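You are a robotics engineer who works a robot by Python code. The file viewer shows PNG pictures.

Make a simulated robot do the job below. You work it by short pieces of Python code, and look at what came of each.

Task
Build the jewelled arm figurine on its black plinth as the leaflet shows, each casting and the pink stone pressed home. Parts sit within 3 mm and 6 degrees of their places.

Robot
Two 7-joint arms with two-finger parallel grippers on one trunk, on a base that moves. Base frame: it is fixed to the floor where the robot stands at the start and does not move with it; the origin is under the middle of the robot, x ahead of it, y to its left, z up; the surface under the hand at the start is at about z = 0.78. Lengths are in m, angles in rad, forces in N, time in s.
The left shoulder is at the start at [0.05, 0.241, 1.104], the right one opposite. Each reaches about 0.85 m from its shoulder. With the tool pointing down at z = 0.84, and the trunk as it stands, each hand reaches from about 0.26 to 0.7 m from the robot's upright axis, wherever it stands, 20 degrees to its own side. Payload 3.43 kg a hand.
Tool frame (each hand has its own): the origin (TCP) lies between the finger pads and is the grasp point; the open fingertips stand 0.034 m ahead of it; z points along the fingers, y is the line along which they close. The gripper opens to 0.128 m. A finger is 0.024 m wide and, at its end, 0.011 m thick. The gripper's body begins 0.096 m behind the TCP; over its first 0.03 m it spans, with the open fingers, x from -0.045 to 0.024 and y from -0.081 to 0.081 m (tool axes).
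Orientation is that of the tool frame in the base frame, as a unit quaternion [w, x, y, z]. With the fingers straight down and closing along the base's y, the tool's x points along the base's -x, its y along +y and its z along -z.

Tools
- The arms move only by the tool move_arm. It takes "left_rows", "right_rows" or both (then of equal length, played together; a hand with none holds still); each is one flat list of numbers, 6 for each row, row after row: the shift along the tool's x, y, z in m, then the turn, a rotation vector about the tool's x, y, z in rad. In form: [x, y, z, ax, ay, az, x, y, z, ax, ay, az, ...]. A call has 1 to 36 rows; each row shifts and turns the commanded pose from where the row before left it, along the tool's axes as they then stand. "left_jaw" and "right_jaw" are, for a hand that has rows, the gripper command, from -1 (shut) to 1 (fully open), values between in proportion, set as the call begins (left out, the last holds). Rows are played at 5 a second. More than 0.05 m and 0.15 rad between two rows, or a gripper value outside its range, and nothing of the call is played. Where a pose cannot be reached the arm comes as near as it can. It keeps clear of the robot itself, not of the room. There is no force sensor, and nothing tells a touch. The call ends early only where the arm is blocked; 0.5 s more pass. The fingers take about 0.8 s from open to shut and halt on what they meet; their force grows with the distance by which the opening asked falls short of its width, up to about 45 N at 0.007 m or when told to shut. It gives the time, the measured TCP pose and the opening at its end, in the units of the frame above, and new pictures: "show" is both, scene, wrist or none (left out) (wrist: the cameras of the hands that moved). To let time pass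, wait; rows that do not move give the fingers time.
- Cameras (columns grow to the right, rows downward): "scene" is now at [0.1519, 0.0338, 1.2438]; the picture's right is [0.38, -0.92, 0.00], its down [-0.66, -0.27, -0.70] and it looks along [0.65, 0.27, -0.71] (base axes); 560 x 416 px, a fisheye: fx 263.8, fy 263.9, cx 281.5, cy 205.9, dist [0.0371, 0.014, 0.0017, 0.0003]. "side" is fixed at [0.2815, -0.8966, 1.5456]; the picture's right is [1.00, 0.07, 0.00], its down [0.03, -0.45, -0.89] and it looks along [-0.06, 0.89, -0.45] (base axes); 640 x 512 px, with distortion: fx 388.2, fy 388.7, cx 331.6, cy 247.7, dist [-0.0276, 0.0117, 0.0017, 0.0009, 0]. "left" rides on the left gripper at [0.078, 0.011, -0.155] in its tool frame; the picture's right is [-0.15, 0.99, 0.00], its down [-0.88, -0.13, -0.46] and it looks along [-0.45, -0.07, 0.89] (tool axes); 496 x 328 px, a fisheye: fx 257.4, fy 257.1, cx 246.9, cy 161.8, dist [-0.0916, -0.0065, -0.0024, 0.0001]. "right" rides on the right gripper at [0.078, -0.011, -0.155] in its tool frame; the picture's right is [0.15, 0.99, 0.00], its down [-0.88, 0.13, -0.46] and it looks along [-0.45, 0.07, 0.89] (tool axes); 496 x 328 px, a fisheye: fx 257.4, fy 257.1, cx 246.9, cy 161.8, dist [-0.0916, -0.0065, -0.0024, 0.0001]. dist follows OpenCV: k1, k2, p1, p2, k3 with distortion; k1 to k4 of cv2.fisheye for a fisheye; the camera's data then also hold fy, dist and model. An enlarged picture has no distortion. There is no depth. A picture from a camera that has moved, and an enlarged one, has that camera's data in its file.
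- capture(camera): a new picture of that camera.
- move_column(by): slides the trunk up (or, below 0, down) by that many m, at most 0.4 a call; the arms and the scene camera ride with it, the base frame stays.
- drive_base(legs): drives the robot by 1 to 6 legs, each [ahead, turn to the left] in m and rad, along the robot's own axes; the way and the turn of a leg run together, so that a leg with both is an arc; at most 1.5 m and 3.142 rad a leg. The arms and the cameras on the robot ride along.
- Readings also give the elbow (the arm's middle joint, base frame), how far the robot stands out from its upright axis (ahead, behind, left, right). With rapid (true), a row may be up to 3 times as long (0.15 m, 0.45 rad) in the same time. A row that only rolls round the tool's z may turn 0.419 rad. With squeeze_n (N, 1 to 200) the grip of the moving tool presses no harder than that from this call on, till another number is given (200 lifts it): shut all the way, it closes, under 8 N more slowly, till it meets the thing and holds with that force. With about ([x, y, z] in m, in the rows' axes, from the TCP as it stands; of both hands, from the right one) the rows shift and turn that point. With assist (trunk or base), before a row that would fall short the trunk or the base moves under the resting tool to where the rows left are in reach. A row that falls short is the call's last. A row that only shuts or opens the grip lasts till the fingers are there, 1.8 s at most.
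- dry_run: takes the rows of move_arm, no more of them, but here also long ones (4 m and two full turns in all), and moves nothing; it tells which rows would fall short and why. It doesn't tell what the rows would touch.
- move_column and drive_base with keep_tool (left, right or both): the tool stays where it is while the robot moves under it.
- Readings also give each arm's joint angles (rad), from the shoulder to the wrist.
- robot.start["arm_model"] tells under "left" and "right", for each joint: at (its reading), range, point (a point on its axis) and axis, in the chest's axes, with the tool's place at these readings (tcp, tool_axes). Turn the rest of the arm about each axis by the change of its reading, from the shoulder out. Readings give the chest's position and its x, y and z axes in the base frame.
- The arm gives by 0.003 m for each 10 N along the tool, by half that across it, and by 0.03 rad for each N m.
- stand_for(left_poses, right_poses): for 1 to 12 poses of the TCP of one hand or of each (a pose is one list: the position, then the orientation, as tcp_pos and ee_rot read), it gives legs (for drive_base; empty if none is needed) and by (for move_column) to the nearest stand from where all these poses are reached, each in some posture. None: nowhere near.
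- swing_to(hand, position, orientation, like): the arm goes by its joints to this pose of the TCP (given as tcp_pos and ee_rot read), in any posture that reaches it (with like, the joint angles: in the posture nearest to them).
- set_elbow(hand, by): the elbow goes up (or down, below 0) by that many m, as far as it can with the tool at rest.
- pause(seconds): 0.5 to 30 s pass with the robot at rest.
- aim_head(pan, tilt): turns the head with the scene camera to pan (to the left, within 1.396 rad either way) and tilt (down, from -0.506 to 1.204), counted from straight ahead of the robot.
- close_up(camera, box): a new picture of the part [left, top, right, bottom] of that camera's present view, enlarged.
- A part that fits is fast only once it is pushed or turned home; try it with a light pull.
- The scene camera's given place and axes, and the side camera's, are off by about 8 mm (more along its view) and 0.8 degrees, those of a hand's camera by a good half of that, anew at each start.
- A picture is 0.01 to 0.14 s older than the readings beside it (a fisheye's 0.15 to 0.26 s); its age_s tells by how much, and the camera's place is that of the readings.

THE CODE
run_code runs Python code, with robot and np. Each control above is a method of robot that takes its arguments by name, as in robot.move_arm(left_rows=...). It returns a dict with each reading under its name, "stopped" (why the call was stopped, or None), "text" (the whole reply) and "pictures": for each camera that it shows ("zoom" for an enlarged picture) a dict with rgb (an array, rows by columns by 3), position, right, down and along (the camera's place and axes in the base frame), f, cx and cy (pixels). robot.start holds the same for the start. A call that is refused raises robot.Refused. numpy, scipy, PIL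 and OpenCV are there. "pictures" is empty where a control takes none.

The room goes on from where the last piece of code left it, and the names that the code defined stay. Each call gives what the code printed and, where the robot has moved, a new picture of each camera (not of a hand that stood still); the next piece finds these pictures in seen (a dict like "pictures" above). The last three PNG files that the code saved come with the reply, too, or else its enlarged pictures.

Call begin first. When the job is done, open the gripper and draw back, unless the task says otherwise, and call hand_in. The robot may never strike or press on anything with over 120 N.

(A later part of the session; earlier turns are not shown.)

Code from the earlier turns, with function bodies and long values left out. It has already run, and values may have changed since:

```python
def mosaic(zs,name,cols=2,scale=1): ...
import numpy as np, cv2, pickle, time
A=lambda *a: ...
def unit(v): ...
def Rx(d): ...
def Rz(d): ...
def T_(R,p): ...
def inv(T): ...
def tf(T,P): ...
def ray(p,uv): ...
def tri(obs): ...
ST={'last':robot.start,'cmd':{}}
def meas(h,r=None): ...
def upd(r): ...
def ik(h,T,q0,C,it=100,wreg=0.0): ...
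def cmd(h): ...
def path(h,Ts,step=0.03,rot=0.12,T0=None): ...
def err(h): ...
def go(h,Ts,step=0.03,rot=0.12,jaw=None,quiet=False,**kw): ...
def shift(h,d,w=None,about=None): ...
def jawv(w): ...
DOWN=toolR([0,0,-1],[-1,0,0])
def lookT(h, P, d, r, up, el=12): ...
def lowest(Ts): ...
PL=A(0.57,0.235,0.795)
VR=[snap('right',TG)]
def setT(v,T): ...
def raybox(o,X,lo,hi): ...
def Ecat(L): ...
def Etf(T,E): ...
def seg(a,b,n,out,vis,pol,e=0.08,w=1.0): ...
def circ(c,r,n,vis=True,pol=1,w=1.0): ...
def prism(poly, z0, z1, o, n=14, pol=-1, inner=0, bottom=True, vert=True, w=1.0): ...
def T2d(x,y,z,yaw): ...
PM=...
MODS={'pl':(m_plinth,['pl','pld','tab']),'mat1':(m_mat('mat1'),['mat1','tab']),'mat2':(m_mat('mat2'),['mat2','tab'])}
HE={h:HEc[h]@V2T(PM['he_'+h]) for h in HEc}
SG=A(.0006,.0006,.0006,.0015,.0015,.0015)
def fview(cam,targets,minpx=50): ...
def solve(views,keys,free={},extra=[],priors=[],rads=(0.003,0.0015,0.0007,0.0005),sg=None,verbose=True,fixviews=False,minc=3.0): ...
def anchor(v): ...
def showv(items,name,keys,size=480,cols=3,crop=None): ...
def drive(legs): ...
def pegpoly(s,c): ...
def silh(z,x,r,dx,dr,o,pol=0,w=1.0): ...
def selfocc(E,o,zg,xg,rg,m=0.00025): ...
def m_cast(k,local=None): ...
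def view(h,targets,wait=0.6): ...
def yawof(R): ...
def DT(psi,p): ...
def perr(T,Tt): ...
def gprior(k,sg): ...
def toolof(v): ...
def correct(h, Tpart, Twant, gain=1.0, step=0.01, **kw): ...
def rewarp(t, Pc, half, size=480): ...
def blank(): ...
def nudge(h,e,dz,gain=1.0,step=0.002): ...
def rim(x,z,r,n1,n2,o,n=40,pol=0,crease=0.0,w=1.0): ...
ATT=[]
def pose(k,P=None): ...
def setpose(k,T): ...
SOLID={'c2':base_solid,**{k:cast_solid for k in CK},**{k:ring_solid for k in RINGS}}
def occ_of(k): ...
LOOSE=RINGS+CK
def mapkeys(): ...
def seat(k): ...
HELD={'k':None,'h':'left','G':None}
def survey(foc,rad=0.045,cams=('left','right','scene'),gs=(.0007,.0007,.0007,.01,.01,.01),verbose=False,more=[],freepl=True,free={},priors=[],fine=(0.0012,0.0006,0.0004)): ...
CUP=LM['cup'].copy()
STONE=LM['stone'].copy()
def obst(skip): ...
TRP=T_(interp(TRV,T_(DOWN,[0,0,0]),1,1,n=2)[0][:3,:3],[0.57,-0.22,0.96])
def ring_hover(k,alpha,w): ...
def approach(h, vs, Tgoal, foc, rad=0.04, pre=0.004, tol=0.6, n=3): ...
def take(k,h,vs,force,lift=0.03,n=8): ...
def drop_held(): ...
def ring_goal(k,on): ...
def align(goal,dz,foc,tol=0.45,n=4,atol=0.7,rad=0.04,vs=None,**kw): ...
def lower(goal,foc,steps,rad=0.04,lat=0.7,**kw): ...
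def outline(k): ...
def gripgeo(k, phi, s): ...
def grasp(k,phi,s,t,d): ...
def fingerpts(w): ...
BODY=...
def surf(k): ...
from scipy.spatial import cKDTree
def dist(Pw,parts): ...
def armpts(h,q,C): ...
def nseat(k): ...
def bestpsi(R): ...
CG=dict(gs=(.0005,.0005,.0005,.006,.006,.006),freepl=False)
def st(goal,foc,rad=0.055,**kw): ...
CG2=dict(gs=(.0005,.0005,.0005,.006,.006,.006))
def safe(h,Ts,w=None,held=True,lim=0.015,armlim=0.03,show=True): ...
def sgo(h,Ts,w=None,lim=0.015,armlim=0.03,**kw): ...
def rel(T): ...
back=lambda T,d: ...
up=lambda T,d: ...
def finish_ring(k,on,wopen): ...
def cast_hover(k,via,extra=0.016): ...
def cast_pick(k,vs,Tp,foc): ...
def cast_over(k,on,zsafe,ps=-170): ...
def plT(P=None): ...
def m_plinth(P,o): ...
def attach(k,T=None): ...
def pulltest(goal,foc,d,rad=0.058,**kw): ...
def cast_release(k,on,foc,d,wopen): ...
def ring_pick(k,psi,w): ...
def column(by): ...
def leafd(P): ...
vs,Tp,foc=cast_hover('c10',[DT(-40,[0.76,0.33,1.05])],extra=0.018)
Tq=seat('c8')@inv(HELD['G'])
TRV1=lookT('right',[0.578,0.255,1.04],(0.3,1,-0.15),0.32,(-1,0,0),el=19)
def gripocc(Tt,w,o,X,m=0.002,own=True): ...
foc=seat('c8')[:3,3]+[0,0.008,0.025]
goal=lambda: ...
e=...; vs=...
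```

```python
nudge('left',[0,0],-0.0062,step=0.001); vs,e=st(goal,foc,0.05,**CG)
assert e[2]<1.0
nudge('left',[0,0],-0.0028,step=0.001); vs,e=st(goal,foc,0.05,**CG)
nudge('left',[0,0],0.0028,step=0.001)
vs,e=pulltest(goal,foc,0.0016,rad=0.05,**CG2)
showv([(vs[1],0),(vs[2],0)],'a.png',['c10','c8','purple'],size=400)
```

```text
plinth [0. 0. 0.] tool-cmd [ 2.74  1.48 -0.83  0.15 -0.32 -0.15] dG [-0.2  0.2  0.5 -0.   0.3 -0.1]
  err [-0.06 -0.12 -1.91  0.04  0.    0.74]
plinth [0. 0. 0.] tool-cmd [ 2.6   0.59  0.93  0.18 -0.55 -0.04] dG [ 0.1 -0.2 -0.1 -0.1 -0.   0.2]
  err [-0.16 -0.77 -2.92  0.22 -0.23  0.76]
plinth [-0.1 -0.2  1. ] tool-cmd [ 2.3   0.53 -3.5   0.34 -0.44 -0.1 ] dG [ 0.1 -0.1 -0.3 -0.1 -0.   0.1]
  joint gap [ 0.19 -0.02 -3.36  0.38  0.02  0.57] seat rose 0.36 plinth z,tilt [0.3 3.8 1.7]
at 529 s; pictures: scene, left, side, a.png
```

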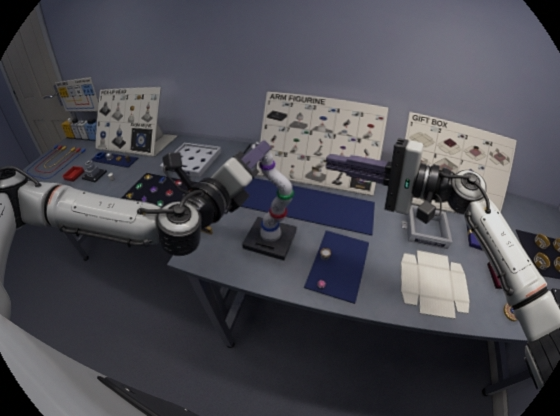

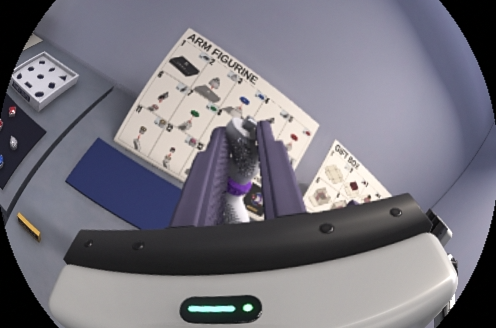

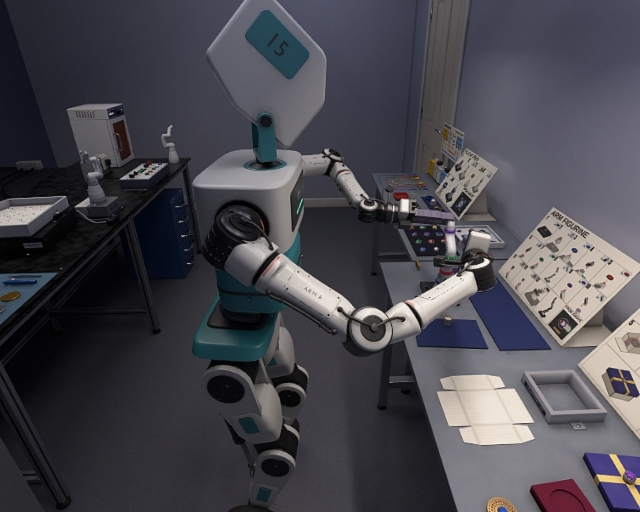

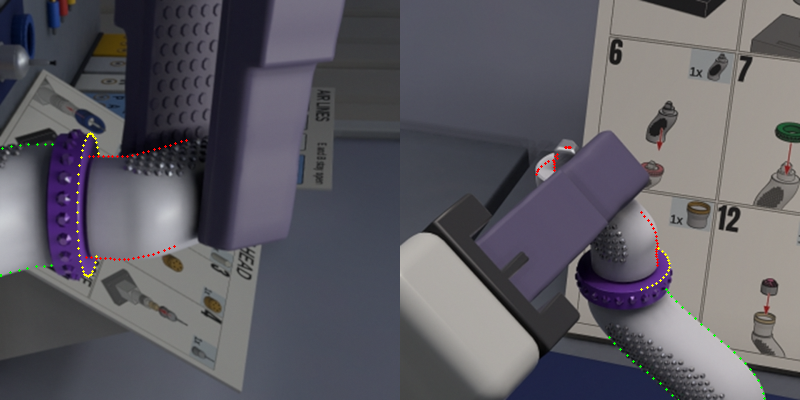

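```python
print('reading-cmd',err('left').round(2),'left view vs reading',perr(toolof(vs[0]),vs[0]['tool0']).round(2))
PM['plt'][:]=0
setpose('c10',goal())
solve(vs[1:],mapkeys()+ATT+['c10'],{'pl':None,'plt':None,'c10_p':None},priors=gprior('c10',[.001,.001,.002,.01,.01,.01])+[((lambda P:P['plt']/A(.002,.02,.02)),['plt'])],rads=(0.002,0.0012,0.0006,0.0004))
print(perr(pose('c10'),goal()).round(2))
setT(vs[0],pose('c10')@inv(HELD['G'])@HE['left'])
solve(vs[:1],mapkeys()+ATT+['c10'],rads=(0.002,0.0012,0.0006,0.0004),sg=SG*3)
HELD['G']=inv(toolof(vs[0]))@pose('c10'); print('tool-cmd',perr(toolof(vs[0]),cmd('left')).round(2))
showv([(x,0) for x in vs],'a.png',['c10','c8','purple'],size=480)
```

```text
reading-cmd [ 1.65 -0.24 -1.86  0.17 -0.11 -0.05] left view vs reading [ 0.56  0.23 -1.43  0.13 -0.32 -0.  ]
edges 1321 median |res| mm 0.118 within .25mm 0.77
 view 0 right vs reading [-0.2  1.2  0.4 -0.5 -0.5 -0.8] sd [0.21 0.17 0.13 0.46 0.62 0.59]
 view 1 scene [-0.2  0.5  0.1  0.6  0.2 -0.4] sd [0.37 0.39 0.17 0.48 0.49 0.36]
  pl [572.94 247.37  63.46] sd [0.11 0.07 0.81]
  plt [-0.02  4.26  1.55] sd [0.16 0.6  0.48]
  c10_p [ 0.6  -0.95  0.41  5.13  0.32  7.26] sd [0.15 0.19 0.17 5.04 3.5  7.64]
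[-0.12 -0.34  0.41 -0.07 -0.05  0.41]
edges 123 median |res| mm 0.054 within .25mm 0.91
 view 0 left vs reading [ 1.5  1.2  0.5 -0.7 -2.8  2.3] sd [0.08 0.03 0.16 0.56 0.98 0.81]
tool-cmd [ 2.38  0.63 -0.22  0.33 -0.04 -0.25]
at 529 s; pictures: a.png
```

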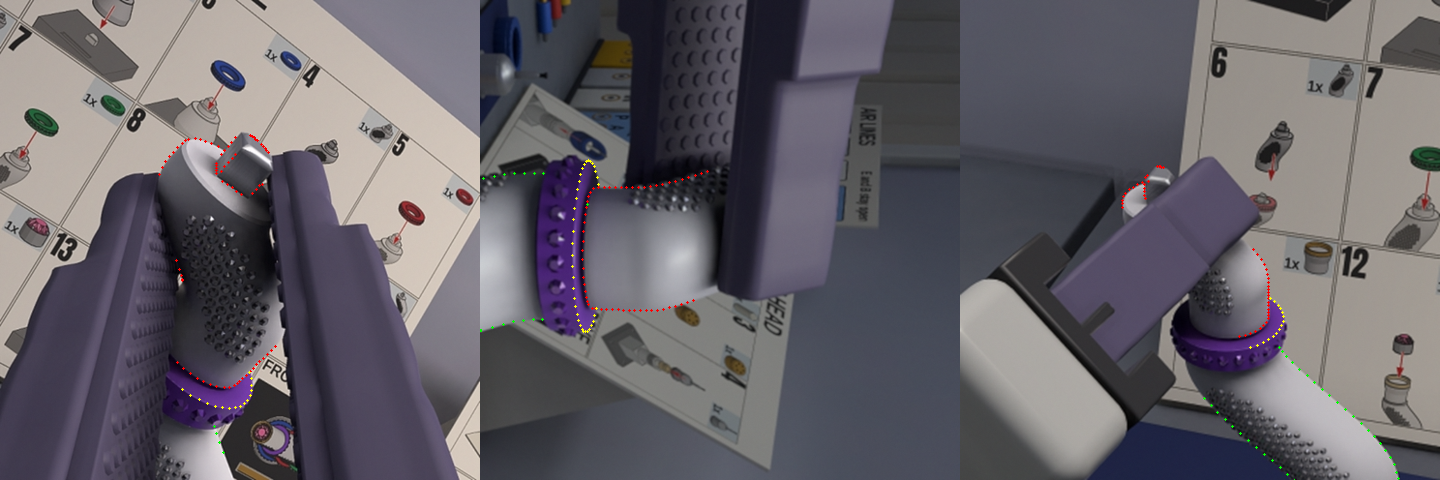

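```python
def gapcheck(k,goal,foc,rad=0.045):
    upd(robot.pause(seconds=0.6)); tg=[(foc,rad),(PL,0.09),(A([*PL[:2],0.83],[*PL[:2],foc[2]]),0.05)]
    vs=[view('right',tg+[(A(0.56,0.07,0.79),0.11),(A(0.76,0.25,0.79),0.16)],wait=0),fview('scene',tg+[(A(0.56,0.05,0.79),0.12)])]
    setpose(k,goal())
    for v in vs: v['occ']=v['occ']+[occ_of(j) for j in ATT+[k]]
    pr=[((lambda P:P['plt']/A(.002,.02,.02)),['plt'])]
    solve(vs,mapkeys()+ATT,{'pl':None,'plt':None},priors=pr,rads=(0.003,0.0015,0.0007),verbose=False); setpose(k,goal())
    solve(vs,mapkeys()+ATT+[k],{'pl':None,'plt':None,k+'_p':None},priors=gprior(k,[.001,.001,.002,.01,.01,.01])+pr,rads=(0.002,0.0012,0.0006,0.0004),verbose=False)
    e=perr(pose(k),goal()); print('gap',e.round(2),'plinth z,tilt',(PM['plt']*1000).round(1),'reading-cmd',err(HELD['h']).round(1)[:3]); return vs,e
nudge('left',[0,0],-0.0016-0.0025,step=0.001); va,e=gapcheck('c10',goal,foc)
nudge('left',[0,0],0.0025+0.0019,step=0.001); vb,e=gapcheck('c10',goal,foc)
c=goal()[:3,3]
mosaic([rewarp(x[0]['tiles'][0],tf(inv(x[0]['T']),c),0.022,400) for x in(va,vb)],'a.png')
```

```text
gap [-0.03 -0.23  0.35 -0.32 -0.2   0.14] plinth z,tilt [-0.1  4.3  1.8] reading-cmd [1.6 0.1 2. ]
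gap [ 0.05 -0.25  0.38 -0.12 -0.05  0.3 ] plinth z,tilt [-0.1  3.3  0.7] reading-cmd [ 2.1  0.2 -2.2]
at 533 s; pictures: scene, side, a.png
```

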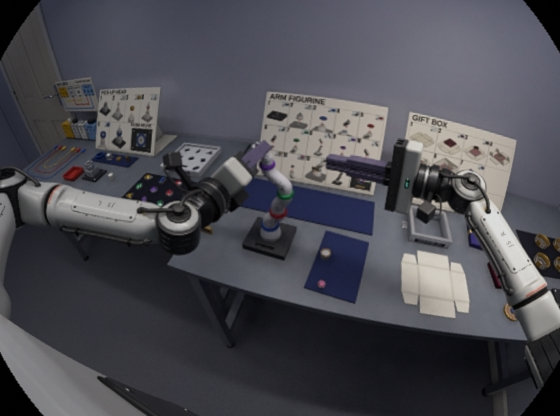

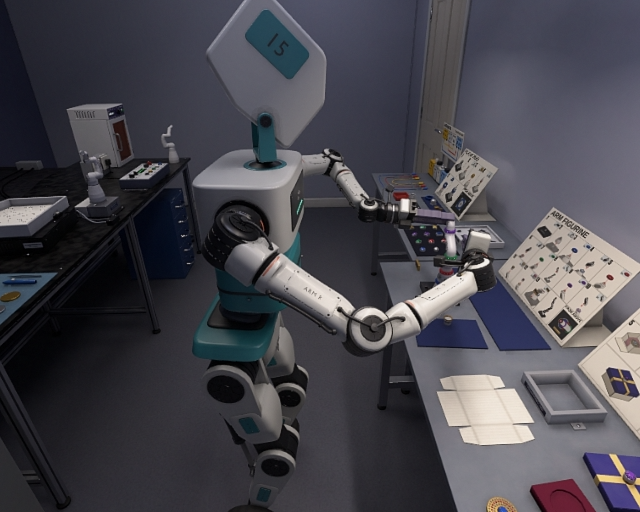

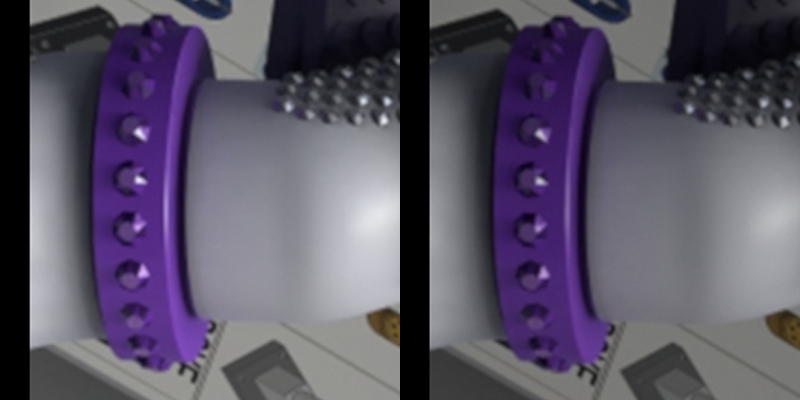

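```python
vs=cast_release('c10','c8',foc,0.0019,0.034)
```

```text
left width 0.0338 err [ 1.25 -0.04 -1.56 -0.05  0.19 -0.18]
left at [0.5046 0.2641 1.0653] err [0.71 0.6  0.17 0.04 0.29 0.04] w 0.0338
plinth [-0.   0.2 -0.4] tool-cmd [ 2.33  1.02  1.47 -0.17  0.31 -0.13]
plinth [-0.   0.1  0.4] tool-cmd [ 2.41  0.96  1.65 -0.12  0.33 -0.17]
c10 seated [-0.01 -0.18  0.37  0.03 -0.07  0.21] plinth [0.5729 0.2476 0.0635]
at 539 s; pictures: scene, left, side, a.png
```

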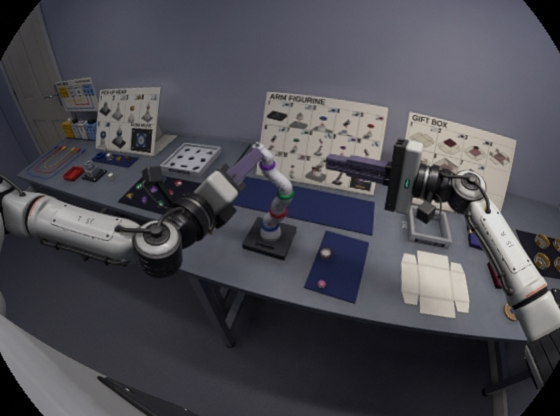

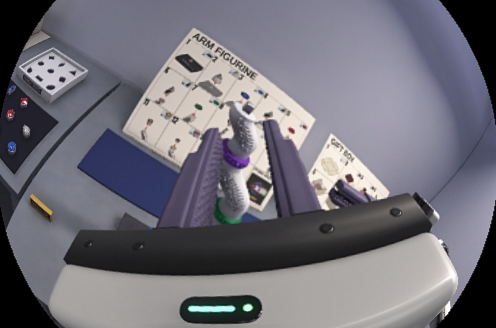

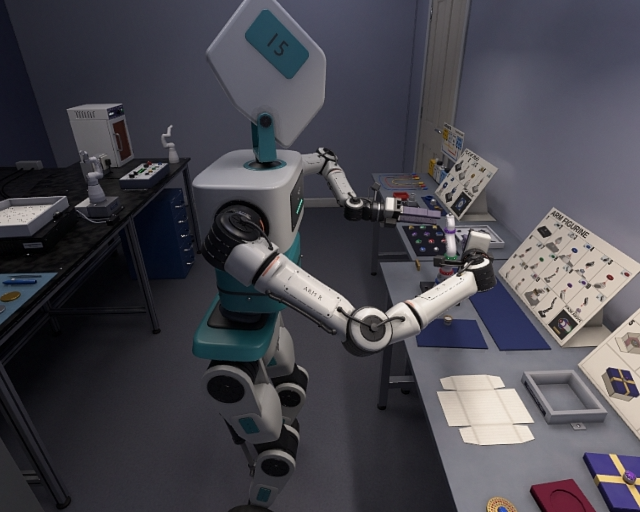

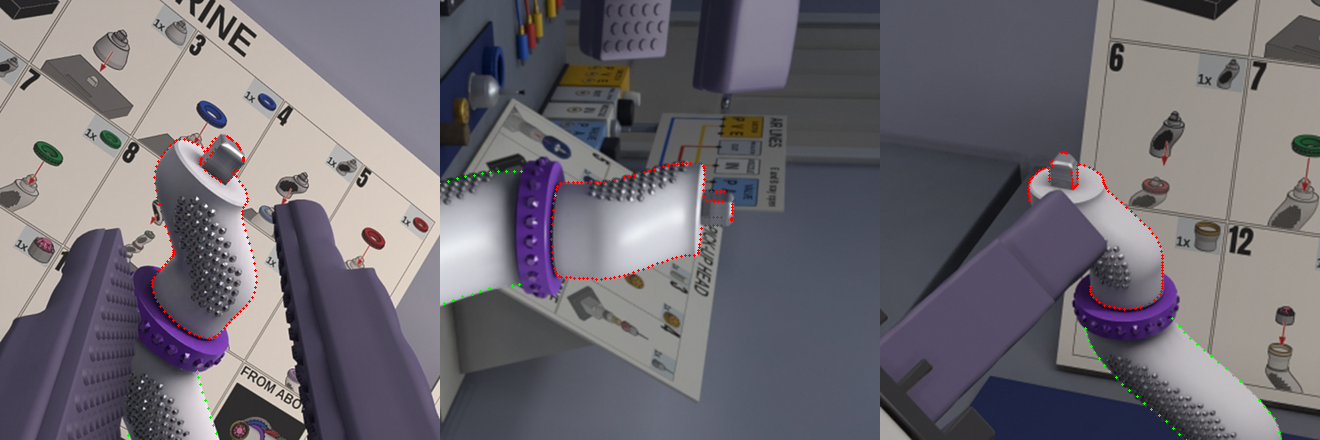

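```python
anchor(vs[0])
sgo('right',rel(up(TRP,0.10)))
sgo('left',[DT(-120,[0.49,0.26,1.10]),DT(-50,[0.43,0.10,1.06]),DT(0,[0.40,0.05,1.03])],lim=0.01)
drive([[0.11,-0.005]])
VS=[]
tg=[(CUP-[0,0,0.008],0.025),(STONE-[0,0,0.004],0.022),(A(0.56,0.05,0.79),0.12),(PL,0.09)]
for T in [DT(0,[0.52,0.07,0.88]),lookT('left',[0.53,0.075,0.795],(0.9,-0.1,-0.8),0.27,(-1,0,0),el=14),lookT('left',[0.53,0.075,0.795],(0.25,0.5,-0.8),0.28,(-1,-0.3,0),el=14)]:
    if safe('left',[T]) and lowest(path('left',T))>0.83:
        go('left',T,jaw=jawv(0.06)); x=view('left',tg); VS.append(x)
solve(VS,mapkeys()+ATT[:2],verbose=False)
mosaic([x['tiles'][i] for i in(0,1) for x in VS],'a.png',cols=len(VS),scale=0.8)
vc=fview('scene',[(A(0.895,0.045,0.835),0.042),(A(0.865,0.30,0.835),0.05),(A(0.875,0.215,0.835),0.05)],minpx=30)
mosaic(vc['tiles'],'b.png',cols=3,scale=0.85)
```

```text
right hand-tower 108 arm-tower 310 low 0.998 leaflet 352 ik 0.000 jointmargin 0.42 [ 1.15  1.18 -0.93  1.9  -1.11  1.49 -2.38] every row is in reach
right at [ 0.3917 -0.2177  1.0624] err [-1.71  0.18  2.4   0.27 -0.09 -0.13] w 0.003
left hand-tower 24 arm-tower 208 low 0.995 leaflet 392 ik 0.000 jointmargin 0.09 [ 1.81  0.38 -1.67  1.79  1.79 -1.51  1.38] every row is in reach
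left at [0.3992 0.0502 1.0279] err [-0.8   0.2  -2.1   0.23 -0.11  0.23] w 0.0338
[0.0946, -0.0002, 0.005] [0.5052, 0.0509, 1.0273] [0.4988, -0.217, 1.0623] [0.0961, -0.0006, 1.2082]
left hand-tower 42 arm-tower 75 low 0.846 leaflet 313 ik 0.000 jointmargin 0.50 [ 1.55  0.41 -1.84  1.75  1.5  -1.3   1.35] every row is in reach
left at [0.5185 0.0695 0.88  ] err [-1.5  -0.5   0.    0.11 -0.23  0.  ] w 0.0601
left hand-tower 44 arm-tower 82 low 0.846 leaflet 315 ik 0.000 jointmargin 0.17 [ 1.46  0.55 -2.02  2.35  0.52 -1.42  2.2 ] every row is in reach
left at [0.4808 0.0866 0.8943] err [-0.95 -0.12  2.38  0.02 -0.02  0.27] w 0.0601
left hand-tower 107 arm-tower 100 low 0.852 leaflet 299 ik 0.000 jointmargin 0.21 [ 1.48 -0.12 -1.82  1.23  1.43 -1.8   1.75] every row is in reach
left at [0.5393 0.0206 0.9004] err [-0.12 -0.96  0.34  0.23  0.22  0.16] w 0.0601
at 558 s; pictures: scene, right, left, side, a.png, b.png
```

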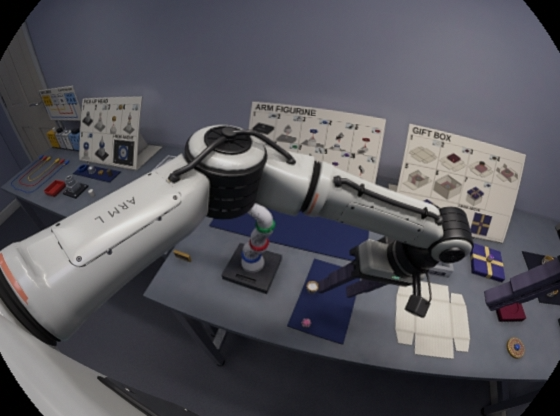

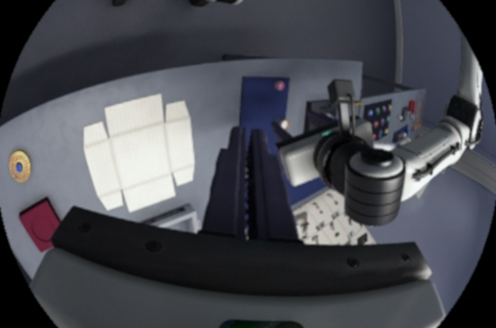

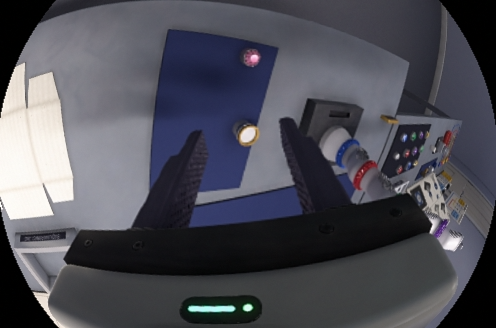

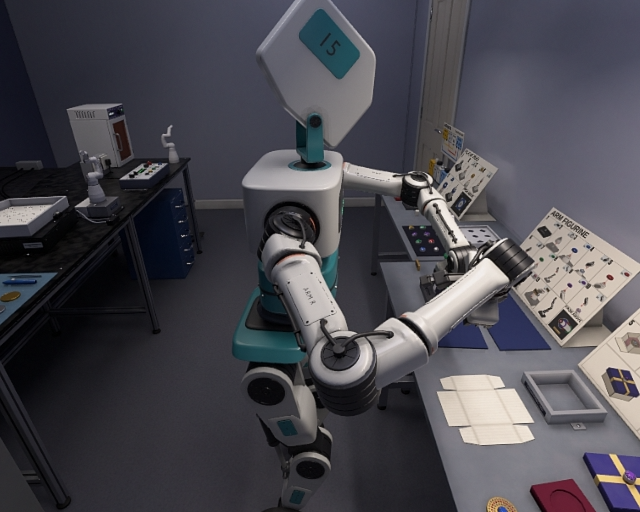

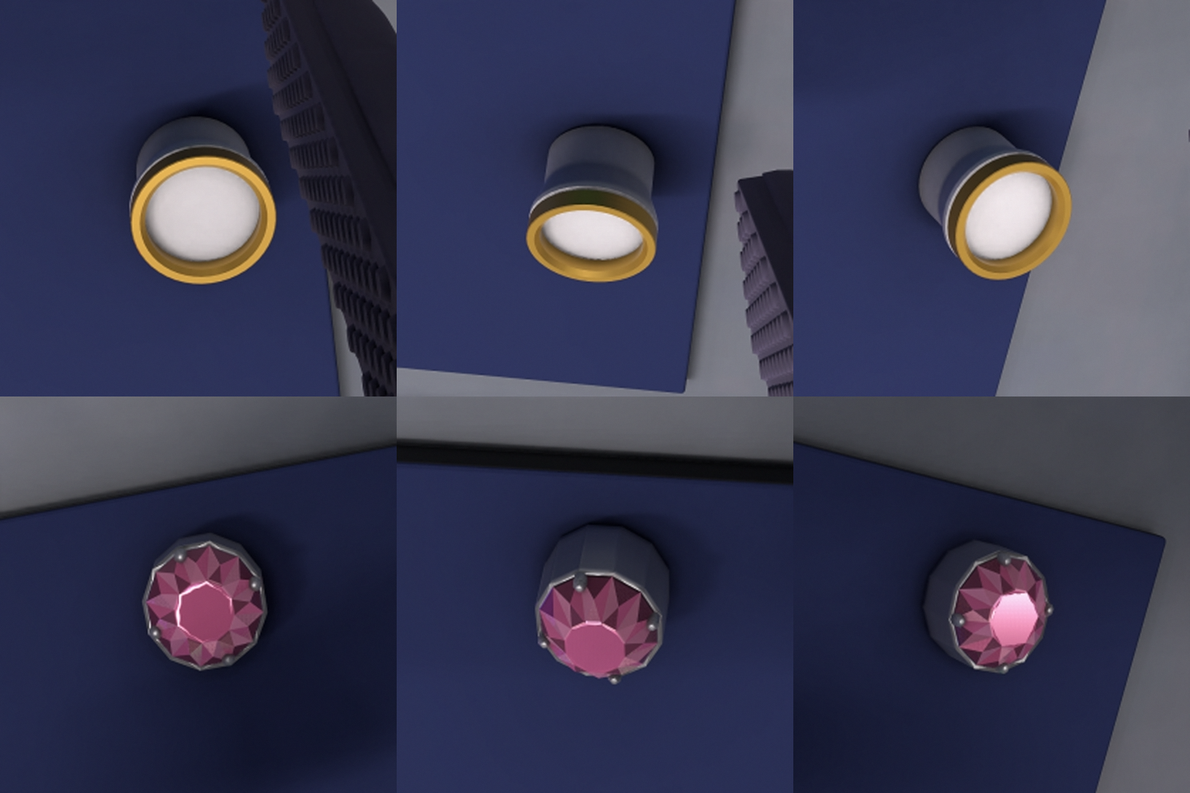

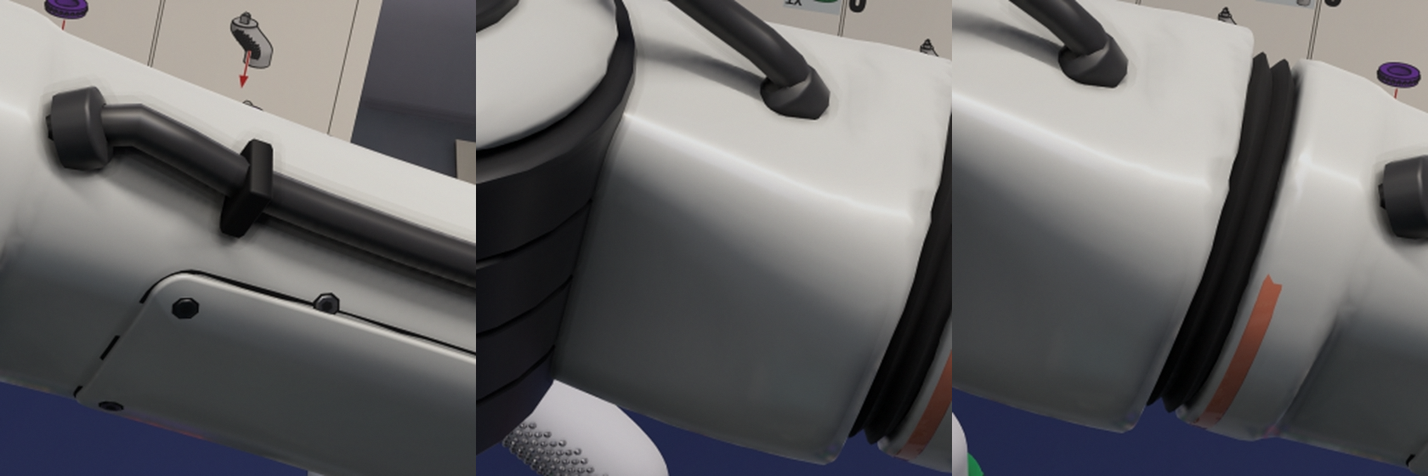

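```python
lib14 = r'''
def cup_solid(k,P):
    r0,z1,r1,z2,z3,rb,H,ri=P['cup_s']; return A(0,z1,z2,z3,z3+1e-6,H),np.zeros(6),A(r0,r0,r1,r1,rb,rb)
def cup_local(k,P,o,pol=0,occl=True):
    r0,z1,r1,z2,z3,rb,H,ri=P['cup_s']; e=np.ones(6); q=.707; ch=0.0004; u=np.linspace(.15,.85,6); sl=(r1-r0)/(z2-z1)
    L=[silh(u*z1,0*e,r0*e,0*e,0*e,o),rim(0,0,r0-ch,(0,-1),(q,-q),o,n=32),rim(0,ch,r0,(q,-q),(1,0),o,n=32),silh((z1+u*(z2-z1))[1::2],0*e[:3],(r0+u*(r1-r0))[1::2],0*e[:3],sl*e[:3],o,w=.5),
       silh((z3+u*(H-z3))[1::2],0*e[:3],rb*e[:3],0*e[:3],0*e[:3],o),rim(0,z2,r1,unit([1,-sl]),(1,0),o,n=32,w=.5)]
    E=Ecat(L)
    if occl: selfocc(E,o,*cup_solid(k,P))
    top=o[2]>H+0.01
    return Ecat([E,circ([0,0,H],rb-0.0002,36,vis=True if top else (lambda X,u:((o-X)*u).sum(1)>0.05),pol=0),circ([0,0,H],ri,30,vis=(lambda X,u:(((o-X)*u).sum(1)>0.02)&top),pol=0,w=.7)])
def stone_solid(k,P):
    R,h,H,rt,ph=P['stone_s']; return A(0,h,H),np.zeros(3),A(R*.966,R*.966,rt)
def stone_local(k,P,o,pol=0,occl=True):
    R,h,H,rt,ph=P['stone_s']; t=np.arange(12)*np.pi/6+ph; poly=np.c_[np.cos(t),np.sin(t)]*R
    E=prism(poly,0,h,o,n=3,pol=0,inner=0.6)
    if occl: selfocc(E,o,*stone_solid(k,P))
    return E
SOLID.update(cup=cup_solid,stone=stone_solid)
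MODS['cup']=(m_cast('cup',cup_local),['cup_p','cup_s']); MODS['stone']=(m_cast('stone',stone_local),['stone_p','stone_s'])
'''
open('lib14.py','w').write(lib14); exec(lib14)
s=1/0.8; MZ=0.7856
ct,er=tri([(VS[0]['tiles'][0],(203*s,220*s)),(VS[1]['tiles'][0],((592-397)*s,243*s)),(VS[2]['tiles'][0],((1012-794)*s,221*s))]); print(ct,er)
pr=[tri([(VS[0]['tiles'][1],(a[0]*s,(a[1]-397)*s)),(VS[1]['tiles'][1],((b[0]-397)*s,(b[1]-397)*s))])[0] for a,b in[((180,556),(580,585)),((255,585),(652,626)),((229,659),(615,680)),((155,634),(543,644))]]; pr=A(pr); print(pr)
cs=pr.mean(0); yaw=np.arctan2(*(pr[2]-pr[0])[[1,0]]); print(np.degrees(yaw))
tb=tri([(VS[0]['tiles'][1],(205*s,(613-397)*s)),(VS[1]['tiles'][1],((595-397)*s,(650-397)*s))]); print('table facet',tb)
setpose('cup',T2d(ct[0],ct[1],MZ,0)); H=ct[2]-MZ
PM['cup_s']=A(0.0105,H-0.011,0.0125,H-0.006,H-0.004,0.0122,H,0.0102)
setpose('stone',T2d(cs[0],cs[1],MZ,yaw)); PM['stone_s']=A(0.0098,cs[2]-MZ-0.0015,tb[0][2]-MZ,0.0045,np.radians(0))
old=[VR[5],VR[6],VR[4],VR[1]]
solve(VS+old,['cup'],{'cup_p':[0,1],'cup_s':[0,2,3,5,6,7]},rads=(0.0012,0.0008,0.0005,0.0003),fixviews=True)
best=[]
solve(VS+old,['stone'],{'stone_p':[0,1],'stone_s':[0,1,4]},rads=(0.0012,0.0008,0.0005,0.0003),fixviews=True)
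showv([(x,0,(ct-[0,0,.01],0.02)) for x in VS]+[(VR[5],2,(ct-[0,0,.01],0.02))]+[(x,1,(cs-[0,0,.004],0.016)) for x in VS]+[(VR[5],1,(cs-[0,0,.004],0.016))],'a.png',['cup','stone'],size=340,cols=4)
```

```text
[0.5715 0.0885 0.8069] [0.0001 0.0003 0.0004]
[[0.4749 0.0689 0.7987]
 [0.4809 0.0798 0.799 ]
 [0.4915 0.074  0.7992]
 [0.4859 0.063  0.799 ]]
17.134726163229697
table facet (array([0.4834, 0.0715, 0.8023]), array([0.0002, 0.0002]))
edges 587 median |res| mm 0.148 within .25mm 0.78
  cup_p [-0.06  0.    0.    0.    0.    0.  ] sd [0.02 0.02]
  cup_s [10.93 10.32 10.45  5.94 17.32 13.12 21.89 10.9 ] sd [0.02 1.03 5.37 0.01 0.03 0.04]
edges 399 median |res| mm 0.191 within .25mm 0.63
  stone_p [0.04 0.01 0.   0.   0.   0.  ] sd [0.02 0.02]
  stone_s [ 9.88 11.71 16.67  4.5  -0.93] sd [0.01 0.04 7.04]
at 558 s; pictures: a.png
```

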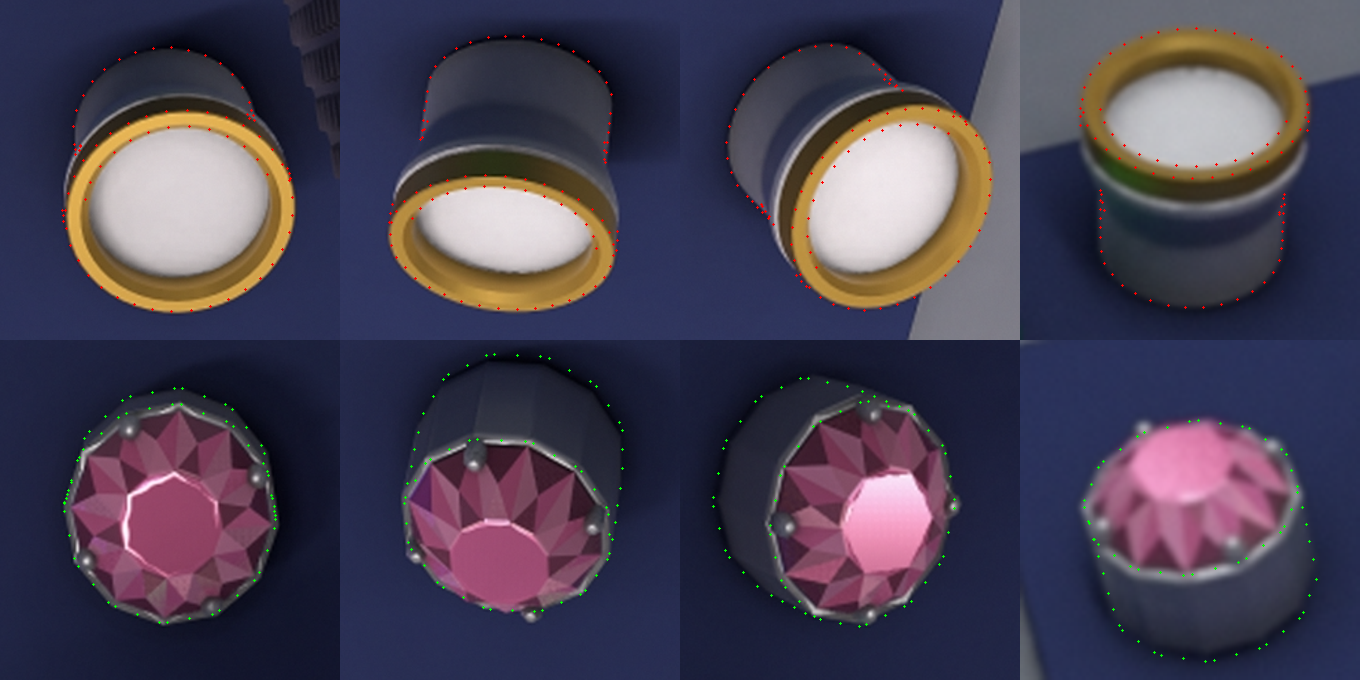

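```python
PM['cup_s']=A(10.93,10.3,13.4,16.0,17.6,13.1,21.9,10.9)/1000
solve(VS+old,['cup'],{'cup_p':[0,1],'cup_s':[0,2,5,6,7]},rads=(0.0005,0.0003),fixviews=True)
setpose('cup',pose('cup')); setpose('stone',pose('stone'))
LOOSE+=['cup','stone']; anchor(VS[-1])
c=pose('cup')[:3,3]
sgo('left',[DT(0,[0.555,0.06,0.93]),DT(0,c+[0,0,0.034+0.035])],w=0.042)
vs=survey(c+[0,0,.01],0.03,cams=('left',),freepl=False)
vs=approach('left',vs,DT(0,c+[0,0,0.034+0.010]),c+[0,0,.01],rad=0.03,tol=0.8)
take('cup','left',vs,40)
vs=survey((meas('left')@HELD['G'])[:3,3]+[0,0,.01],0.03,cams=('left',),freepl=False,gs=(.001,.001,.0005,.01,.01,.001)); print(HELD['G'])
anchor(vs[0]); showv([(vs[0],0)],'a.png',['cup'],size=360)
```

```text
edges 608 median |res| mm 0.146 within .25mm 0.80
  cup_p [-0.08 -0.    0.    0.    0.    0.  ] sd [0.02 0.02]
  cup_s [10.92 10.3  12.95 16.   17.6  13.11 21.91 10.91] sd [0.02 0.06 0.01 0.03 0.04]
left hand-tower 21 arm-tower 36 low 0.821 leaflet 254 ik 0.000 jointmargin 0.24 [ 1.39  0.41 -1.7   1.53  1.41 -1.37  1.14] every row is in reach
left at [0.5727 0.0904 0.8555] err [ 1.28  1.88  0.9  -0.23  0.46 -0.34] w 0.0417
plinth [0. 0. 0.] tool-cmd [ 1.06  2.33  0.87 -0.23  0.33 -0.28]
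plinth [0. 0. 0.] tool-cmd [ 0.07 -0.77 -0.6   0.   -0.12  0.23]
plinth [0. 0. 0.] tool-cmd [-0.71 -1.64 -0.75 -0.04 -0.23 -0.  ]
 off [-0.78 -0.87 -0.15 -0.04 -0.12 -0.24]
plinth [0. 0. 0.] tool-cmd [-0.56 -2.14 -0.93 -0.05 -0.35  0.28]
 off [ 0.14 -0.49 -0.18 -0.01 -0.12  0.29]
left width 0.0248 err [-0.93 -3.37 -2.45  0.07 -0.35  0.34]
left at [0.5716 0.0875 0.8573] err [ 0.04 -0.53 -2.12  0.13  0.    0.06] w 0.0248
plinth [0. 0. 0.] tool-cmd [ 0.18 -0.66 -0.18 -0.05  0.01 -0.01] dG [ 0.  -0.6  0.   0.4  0.5 -0. ]
[[-0.9999 -0.005  -0.0106  0.0002]
 [-0.0051  1.      0.0076 -0.0001]
 [ 0.0106  0.0076 -0.9999  0.0438]
 [ 0.      0.      0.      1.    ]]
at 569 s; pictures: scene, left, side, a.png
```

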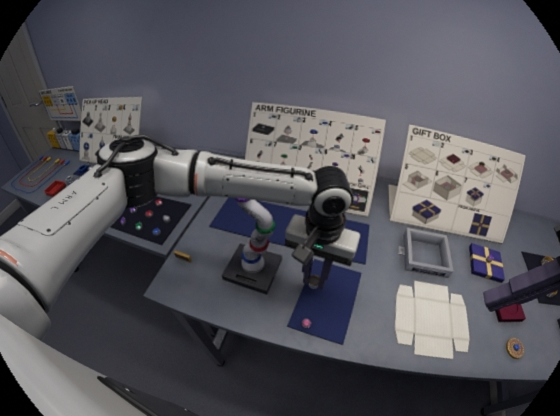

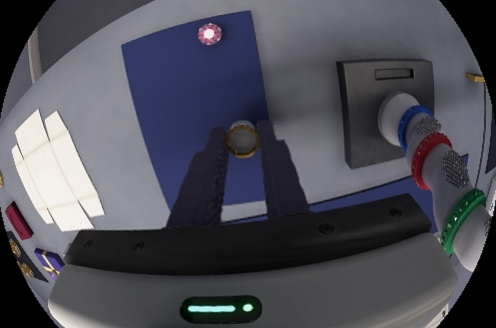

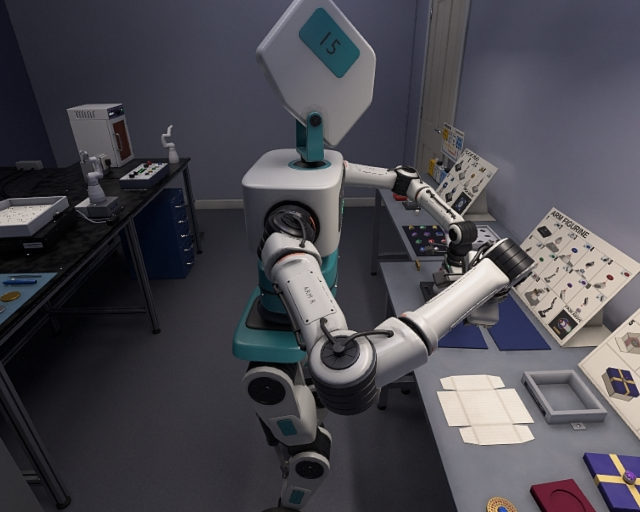

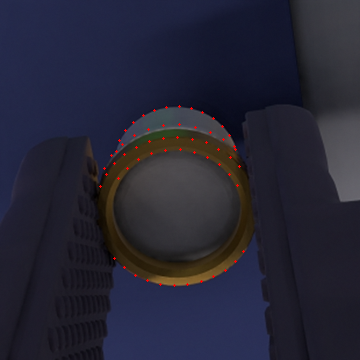

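```python
Tsh=T_(Rx(-35)@Rz(-86)@DOWN,[0.49,0.13,1.15])
sgo('left',[DT(0,[0.53,0.06,0.90]),DT(0,[0.49,0.08,1.08]),DT(-86,[0.49,0.10,1.13]),Tsh],armlim=0.025)
pc=(Tsh@HELD['G'])[:3,3]
Tr=lookT('right',pc,(0.1,0.9,0.42),0.235,(-1,0,0),el=23)
dd=cKDTree(tf(Tsh,np.r_[fingerpts(0.025),BODY])).query(np.concatenate([tf(T,np.r_[fingerpts(0.004)[::4],BODY]) for T in path('right',Tr)]))[0].min(); print('hand-hand',dd)
assert dd>0.04
sgo('right',Tr); print(ST['last']['right_elbow'])
vr=view('right',[(pc,0.02)]); vl=view('left',[(pc+[0,0,.01],0.03),(A(0.56,0.05,0.79),0.12),(PL,0.09)],wait=0); vc=fview('scene',[(pc+[0,0,.01],0.03),(PL,0.09),(A(0.56,0.05,0.79),0.12),(A(0.76,0.2,0.79),0.2)])
setpose('cup',toolof(vl)@HELD['G'])
showv([(vr,0),(vc,0)],'a.png',['cup'],size=560)
```

```text
left hand-tower 26 arm-tower 45 low 0.823 leaflet 267 ik 0.000 jointmargin 0.10 [ 1.44  0.94 -0.96  1.97  2.   -1.52 -0.39] every row is in reach
left at [0.4898 0.1289 1.1476] err [-0.2  -1.1  -2.4   0.36 -0.05 -0.25] w 0.0248
hand-hand 0.057860033574278866
right hand-tower 166 arm-tower 316 low 0.919 leaflet 341 ik 0.000 jointmargin 0.03 [ 0.35  0.23 -0.43  1.56 -0.83  1.06 -2.97] every row is in reach
right at [0.5482 0.0294 1.0796] err [ 0.03  0.32  0.27 -0.03 -0.19  0.11] w 0.003
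[0.2743, -0.3179, 0.9421]
at 580 s; pictures: scene, right, left, side, a.png
```

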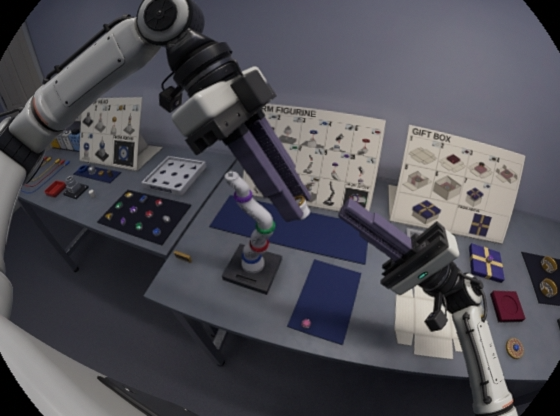

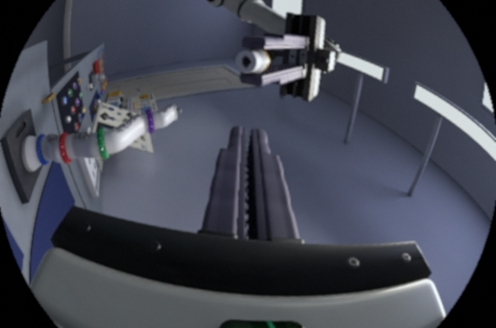

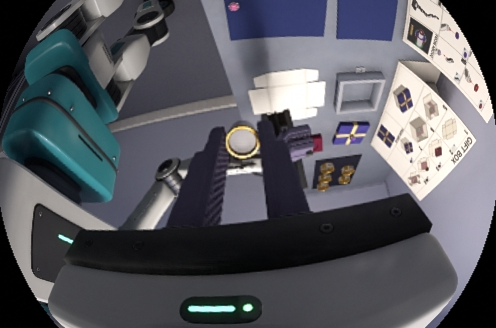

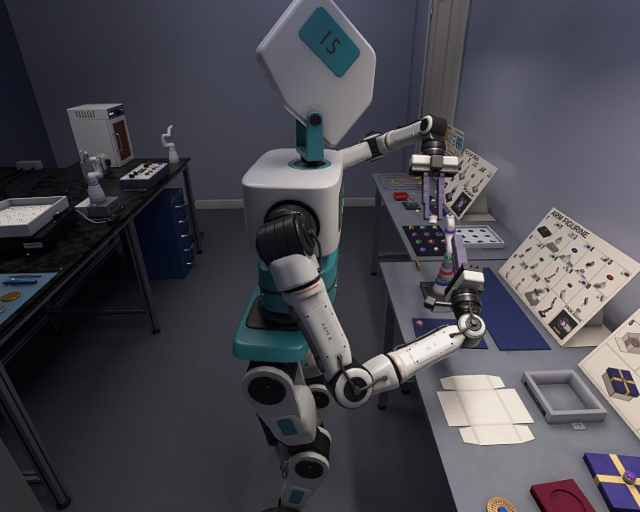

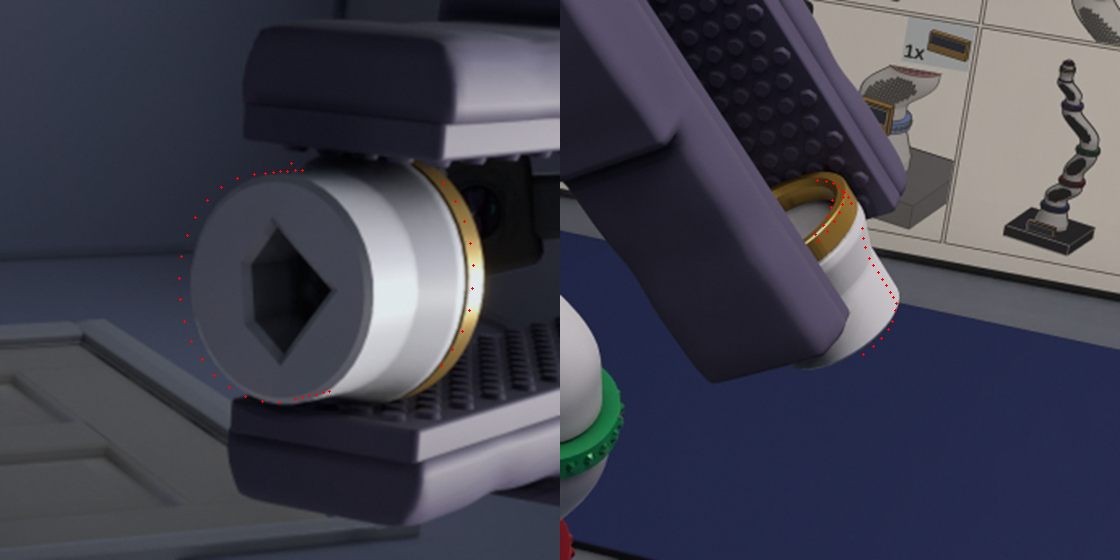

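```python
t=vr['tiles'][0]; sc=t['rgb'].shape[1]/560
T=pose('cup'); o,d=ray(t,A([(273,218),(337,289),(282,367),(246,322),(243,262),(282,290)])*sc); n=T[:3,2]
X=o+d*(((T[:3,3]-o)@n)/(d@n))[:,None]; Xl=tf(inv(T),X); print((Xl*1000).round(2))
cen=(Xl[0]+Xl[2])/2; dg=(Xl[3]+Xl[4])/2-Xl[1]; yaw=np.arctan2(dg[1],dg[0])-np.pi/4
d2=Xl[0]-Xl[2]; print('yaw from diagonals',np.degrees(yaw),(np.degrees(np.arctan2(d2[1],d2[0]))-135+180)%180)
Tnew=T@T2d(0,0,0,yaw); setpose('cup',T@T2d(cen[0],cen[1],0,yaw))
PM['cup_k']=A(0.0085,0.0035,0.0009)
def m_sock2(k):
    def m(P,o):
        T=pose(k,P); ol=tf(inv(T),o); s,c,ch=P[k+'_k']; p=pegpoly(s+2*ch,c+0.586*ch); p2=pegpoly(s,c); L=[]
        for i in range(5):
            j=(i+1)%5; t=unit(p[j]-p[i]); N=A(t[1],-t[0],0); seen=(ol-[*p[i],0])@(N+[0,0,1])<-0.02
            L.append(seg([*p[i],0],[*p[j],0],10,N,True,-1,e=.15)); L.append(seg([*p2[i],ch],[*p2[j],ch],10,N,seen,-1,e=.15))
        return Etf(T,Ecat(L))
    return m
MODS['cupk']=(m_sock2('cup'),['cup_p','cup_k'])
solve([vr],['cup','cupk'],{'cup_p':None,'cup_k':None},priors=gprior('cup',[.002,.002,.002,.006,.006,.2]),rads=(0.0005,0.0004,0.0003,0.00025),fixviews=True)
print('yaw',np.degrees(yaw+PM['cup_p'][5]))
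showv([(vr,0,(pose('cup')[:3,3],0.012))],'a.png',['cupk','cup'],size=520)
YAWC=yaw+PM['cup_p'][5]
Gc=HELD['G']@T2d(0,0,0,YAWC); Tq=seat('c10')@inv(Gc); print('psi at place',yawof(Tq[:3,:3]@DOWN.T))
```

```text
[[ 0.51 -6.9   0.  ]
 [ 8.46 -1.09  0.  ]
 [ 2.48  7.13  0.  ]
 [-2.17  3.28  0.  ]
 [-2.84 -2.43  0.  ]
 [ 2.   -0.28  0.  ]]
yaw from diagonals 127.12874314611234 127.02625987008639
edges 118 median |res| mm 0.040 within .25mm 0.94
  cup_p [ 0.32  0.43  0.63 -1.23  0.85  1.95] sd [0.19 0.16 0.4  3.57 3.67 8.9 ]
  cup_k [8.53 3.78 0.71] sd [0.05 0.09 0.04]
yaw 127.24066309839773
psi at place 147.0069692756064
at 580 s; pictures: a.png
```

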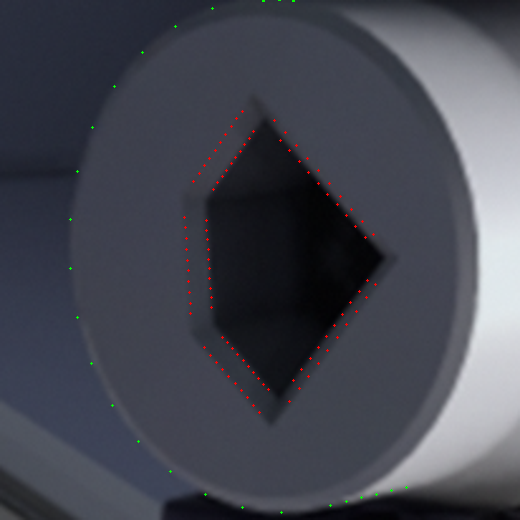

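```python
HELD['G']=Gc; setpose('cup',meas('left')@Gc)
for X in(0.095,0.13,0.16,0.19):
    C=T_(np.eye(3),[X,0,1.21]); q,e=ik('left',DT(-86,Tq[:3,3]),[1.8,0.8,-1.6,1.5,1.8,-1.7,-0.7],C)
    for p in np.linspace(-86,-213,12): q,e=ik('left',DT(p,Tq[:3,3]),q,C)
    print(X,q.round(2),round(e,4))
sgo('right',rel(up(TRP,0.10)))
sgo('left',[DT(-86,[0.49,0.15,1.17]),DT(-100,[0.51,0.27,1.175])]); print(ST['last']['left_joint angles']); blank()
```

```text
0.095 [ 1.81  0.84 -1.47  1.59  1.74 -1.85 -2.94] 0.0
0.13 [ 1.81  0.92 -1.44  1.75  1.78 -1.86 -2.85] 0.0
0.16 [ 1.81  0.98 -1.41  1.87  1.81 -1.87 -2.78] 0.0
0.19 [ 1.82  1.04 -1.39  1.99  1.85 -1.88 -2.72] 0.0
right hand-tower 175 arm-tower 338 low 0.936 leaflet 349 ik 0.000 jointmargin 0.05 [ 0.94  1.1  -0.66  1.91 -1.2   1.59 -2.33] every row is in reach
right at [ 0.497  -0.2166  1.0574] err [-1.19  0.75 -2.6  -0.08 -0.16  0.17] w 0.003
left hand-tower 73 arm-tower 217 low 1.111 leaflet 449 ik 0.000 jointmargin 0.03 [ 1.92  0.92 -1.38  1.77  1.89 -1.98 -0.81] every row is in reach
left at [0.5116 0.2704 1.1759] err [ 1.6   0.4   0.9   0.18  0.15 -0.14] w 0.0248
[2.08, 0.925, -1.593, 1.766, 1.957, -1.887, -0.855]
at 585 s; pictures: scene, right, left, side, a.png
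```

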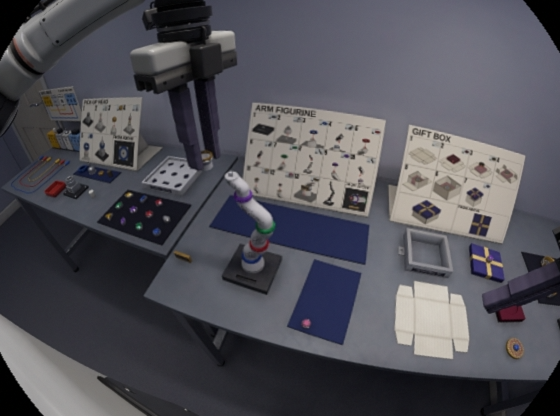

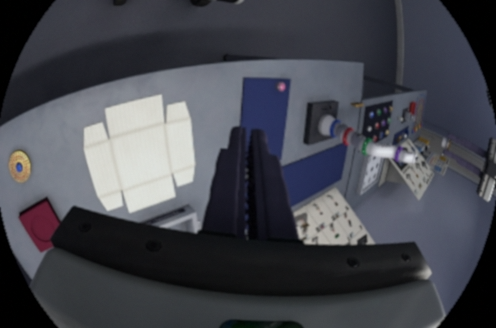

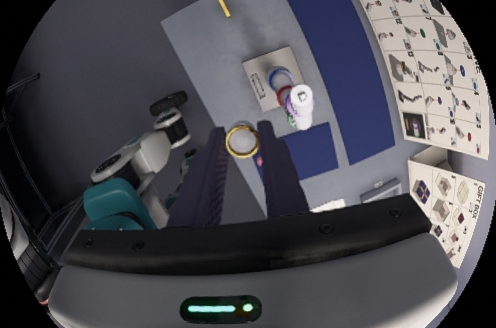

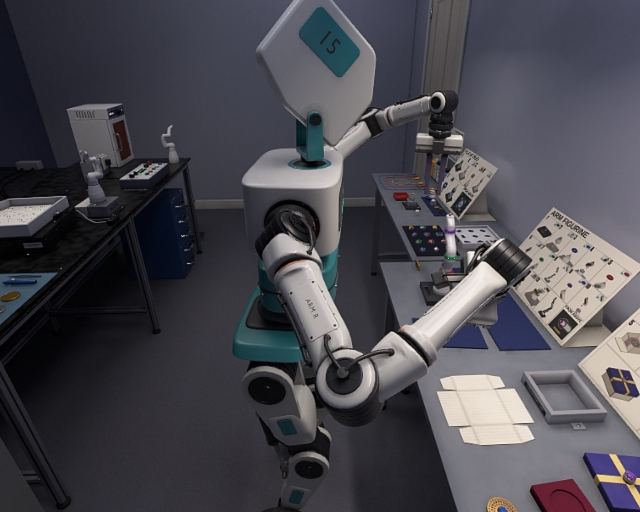

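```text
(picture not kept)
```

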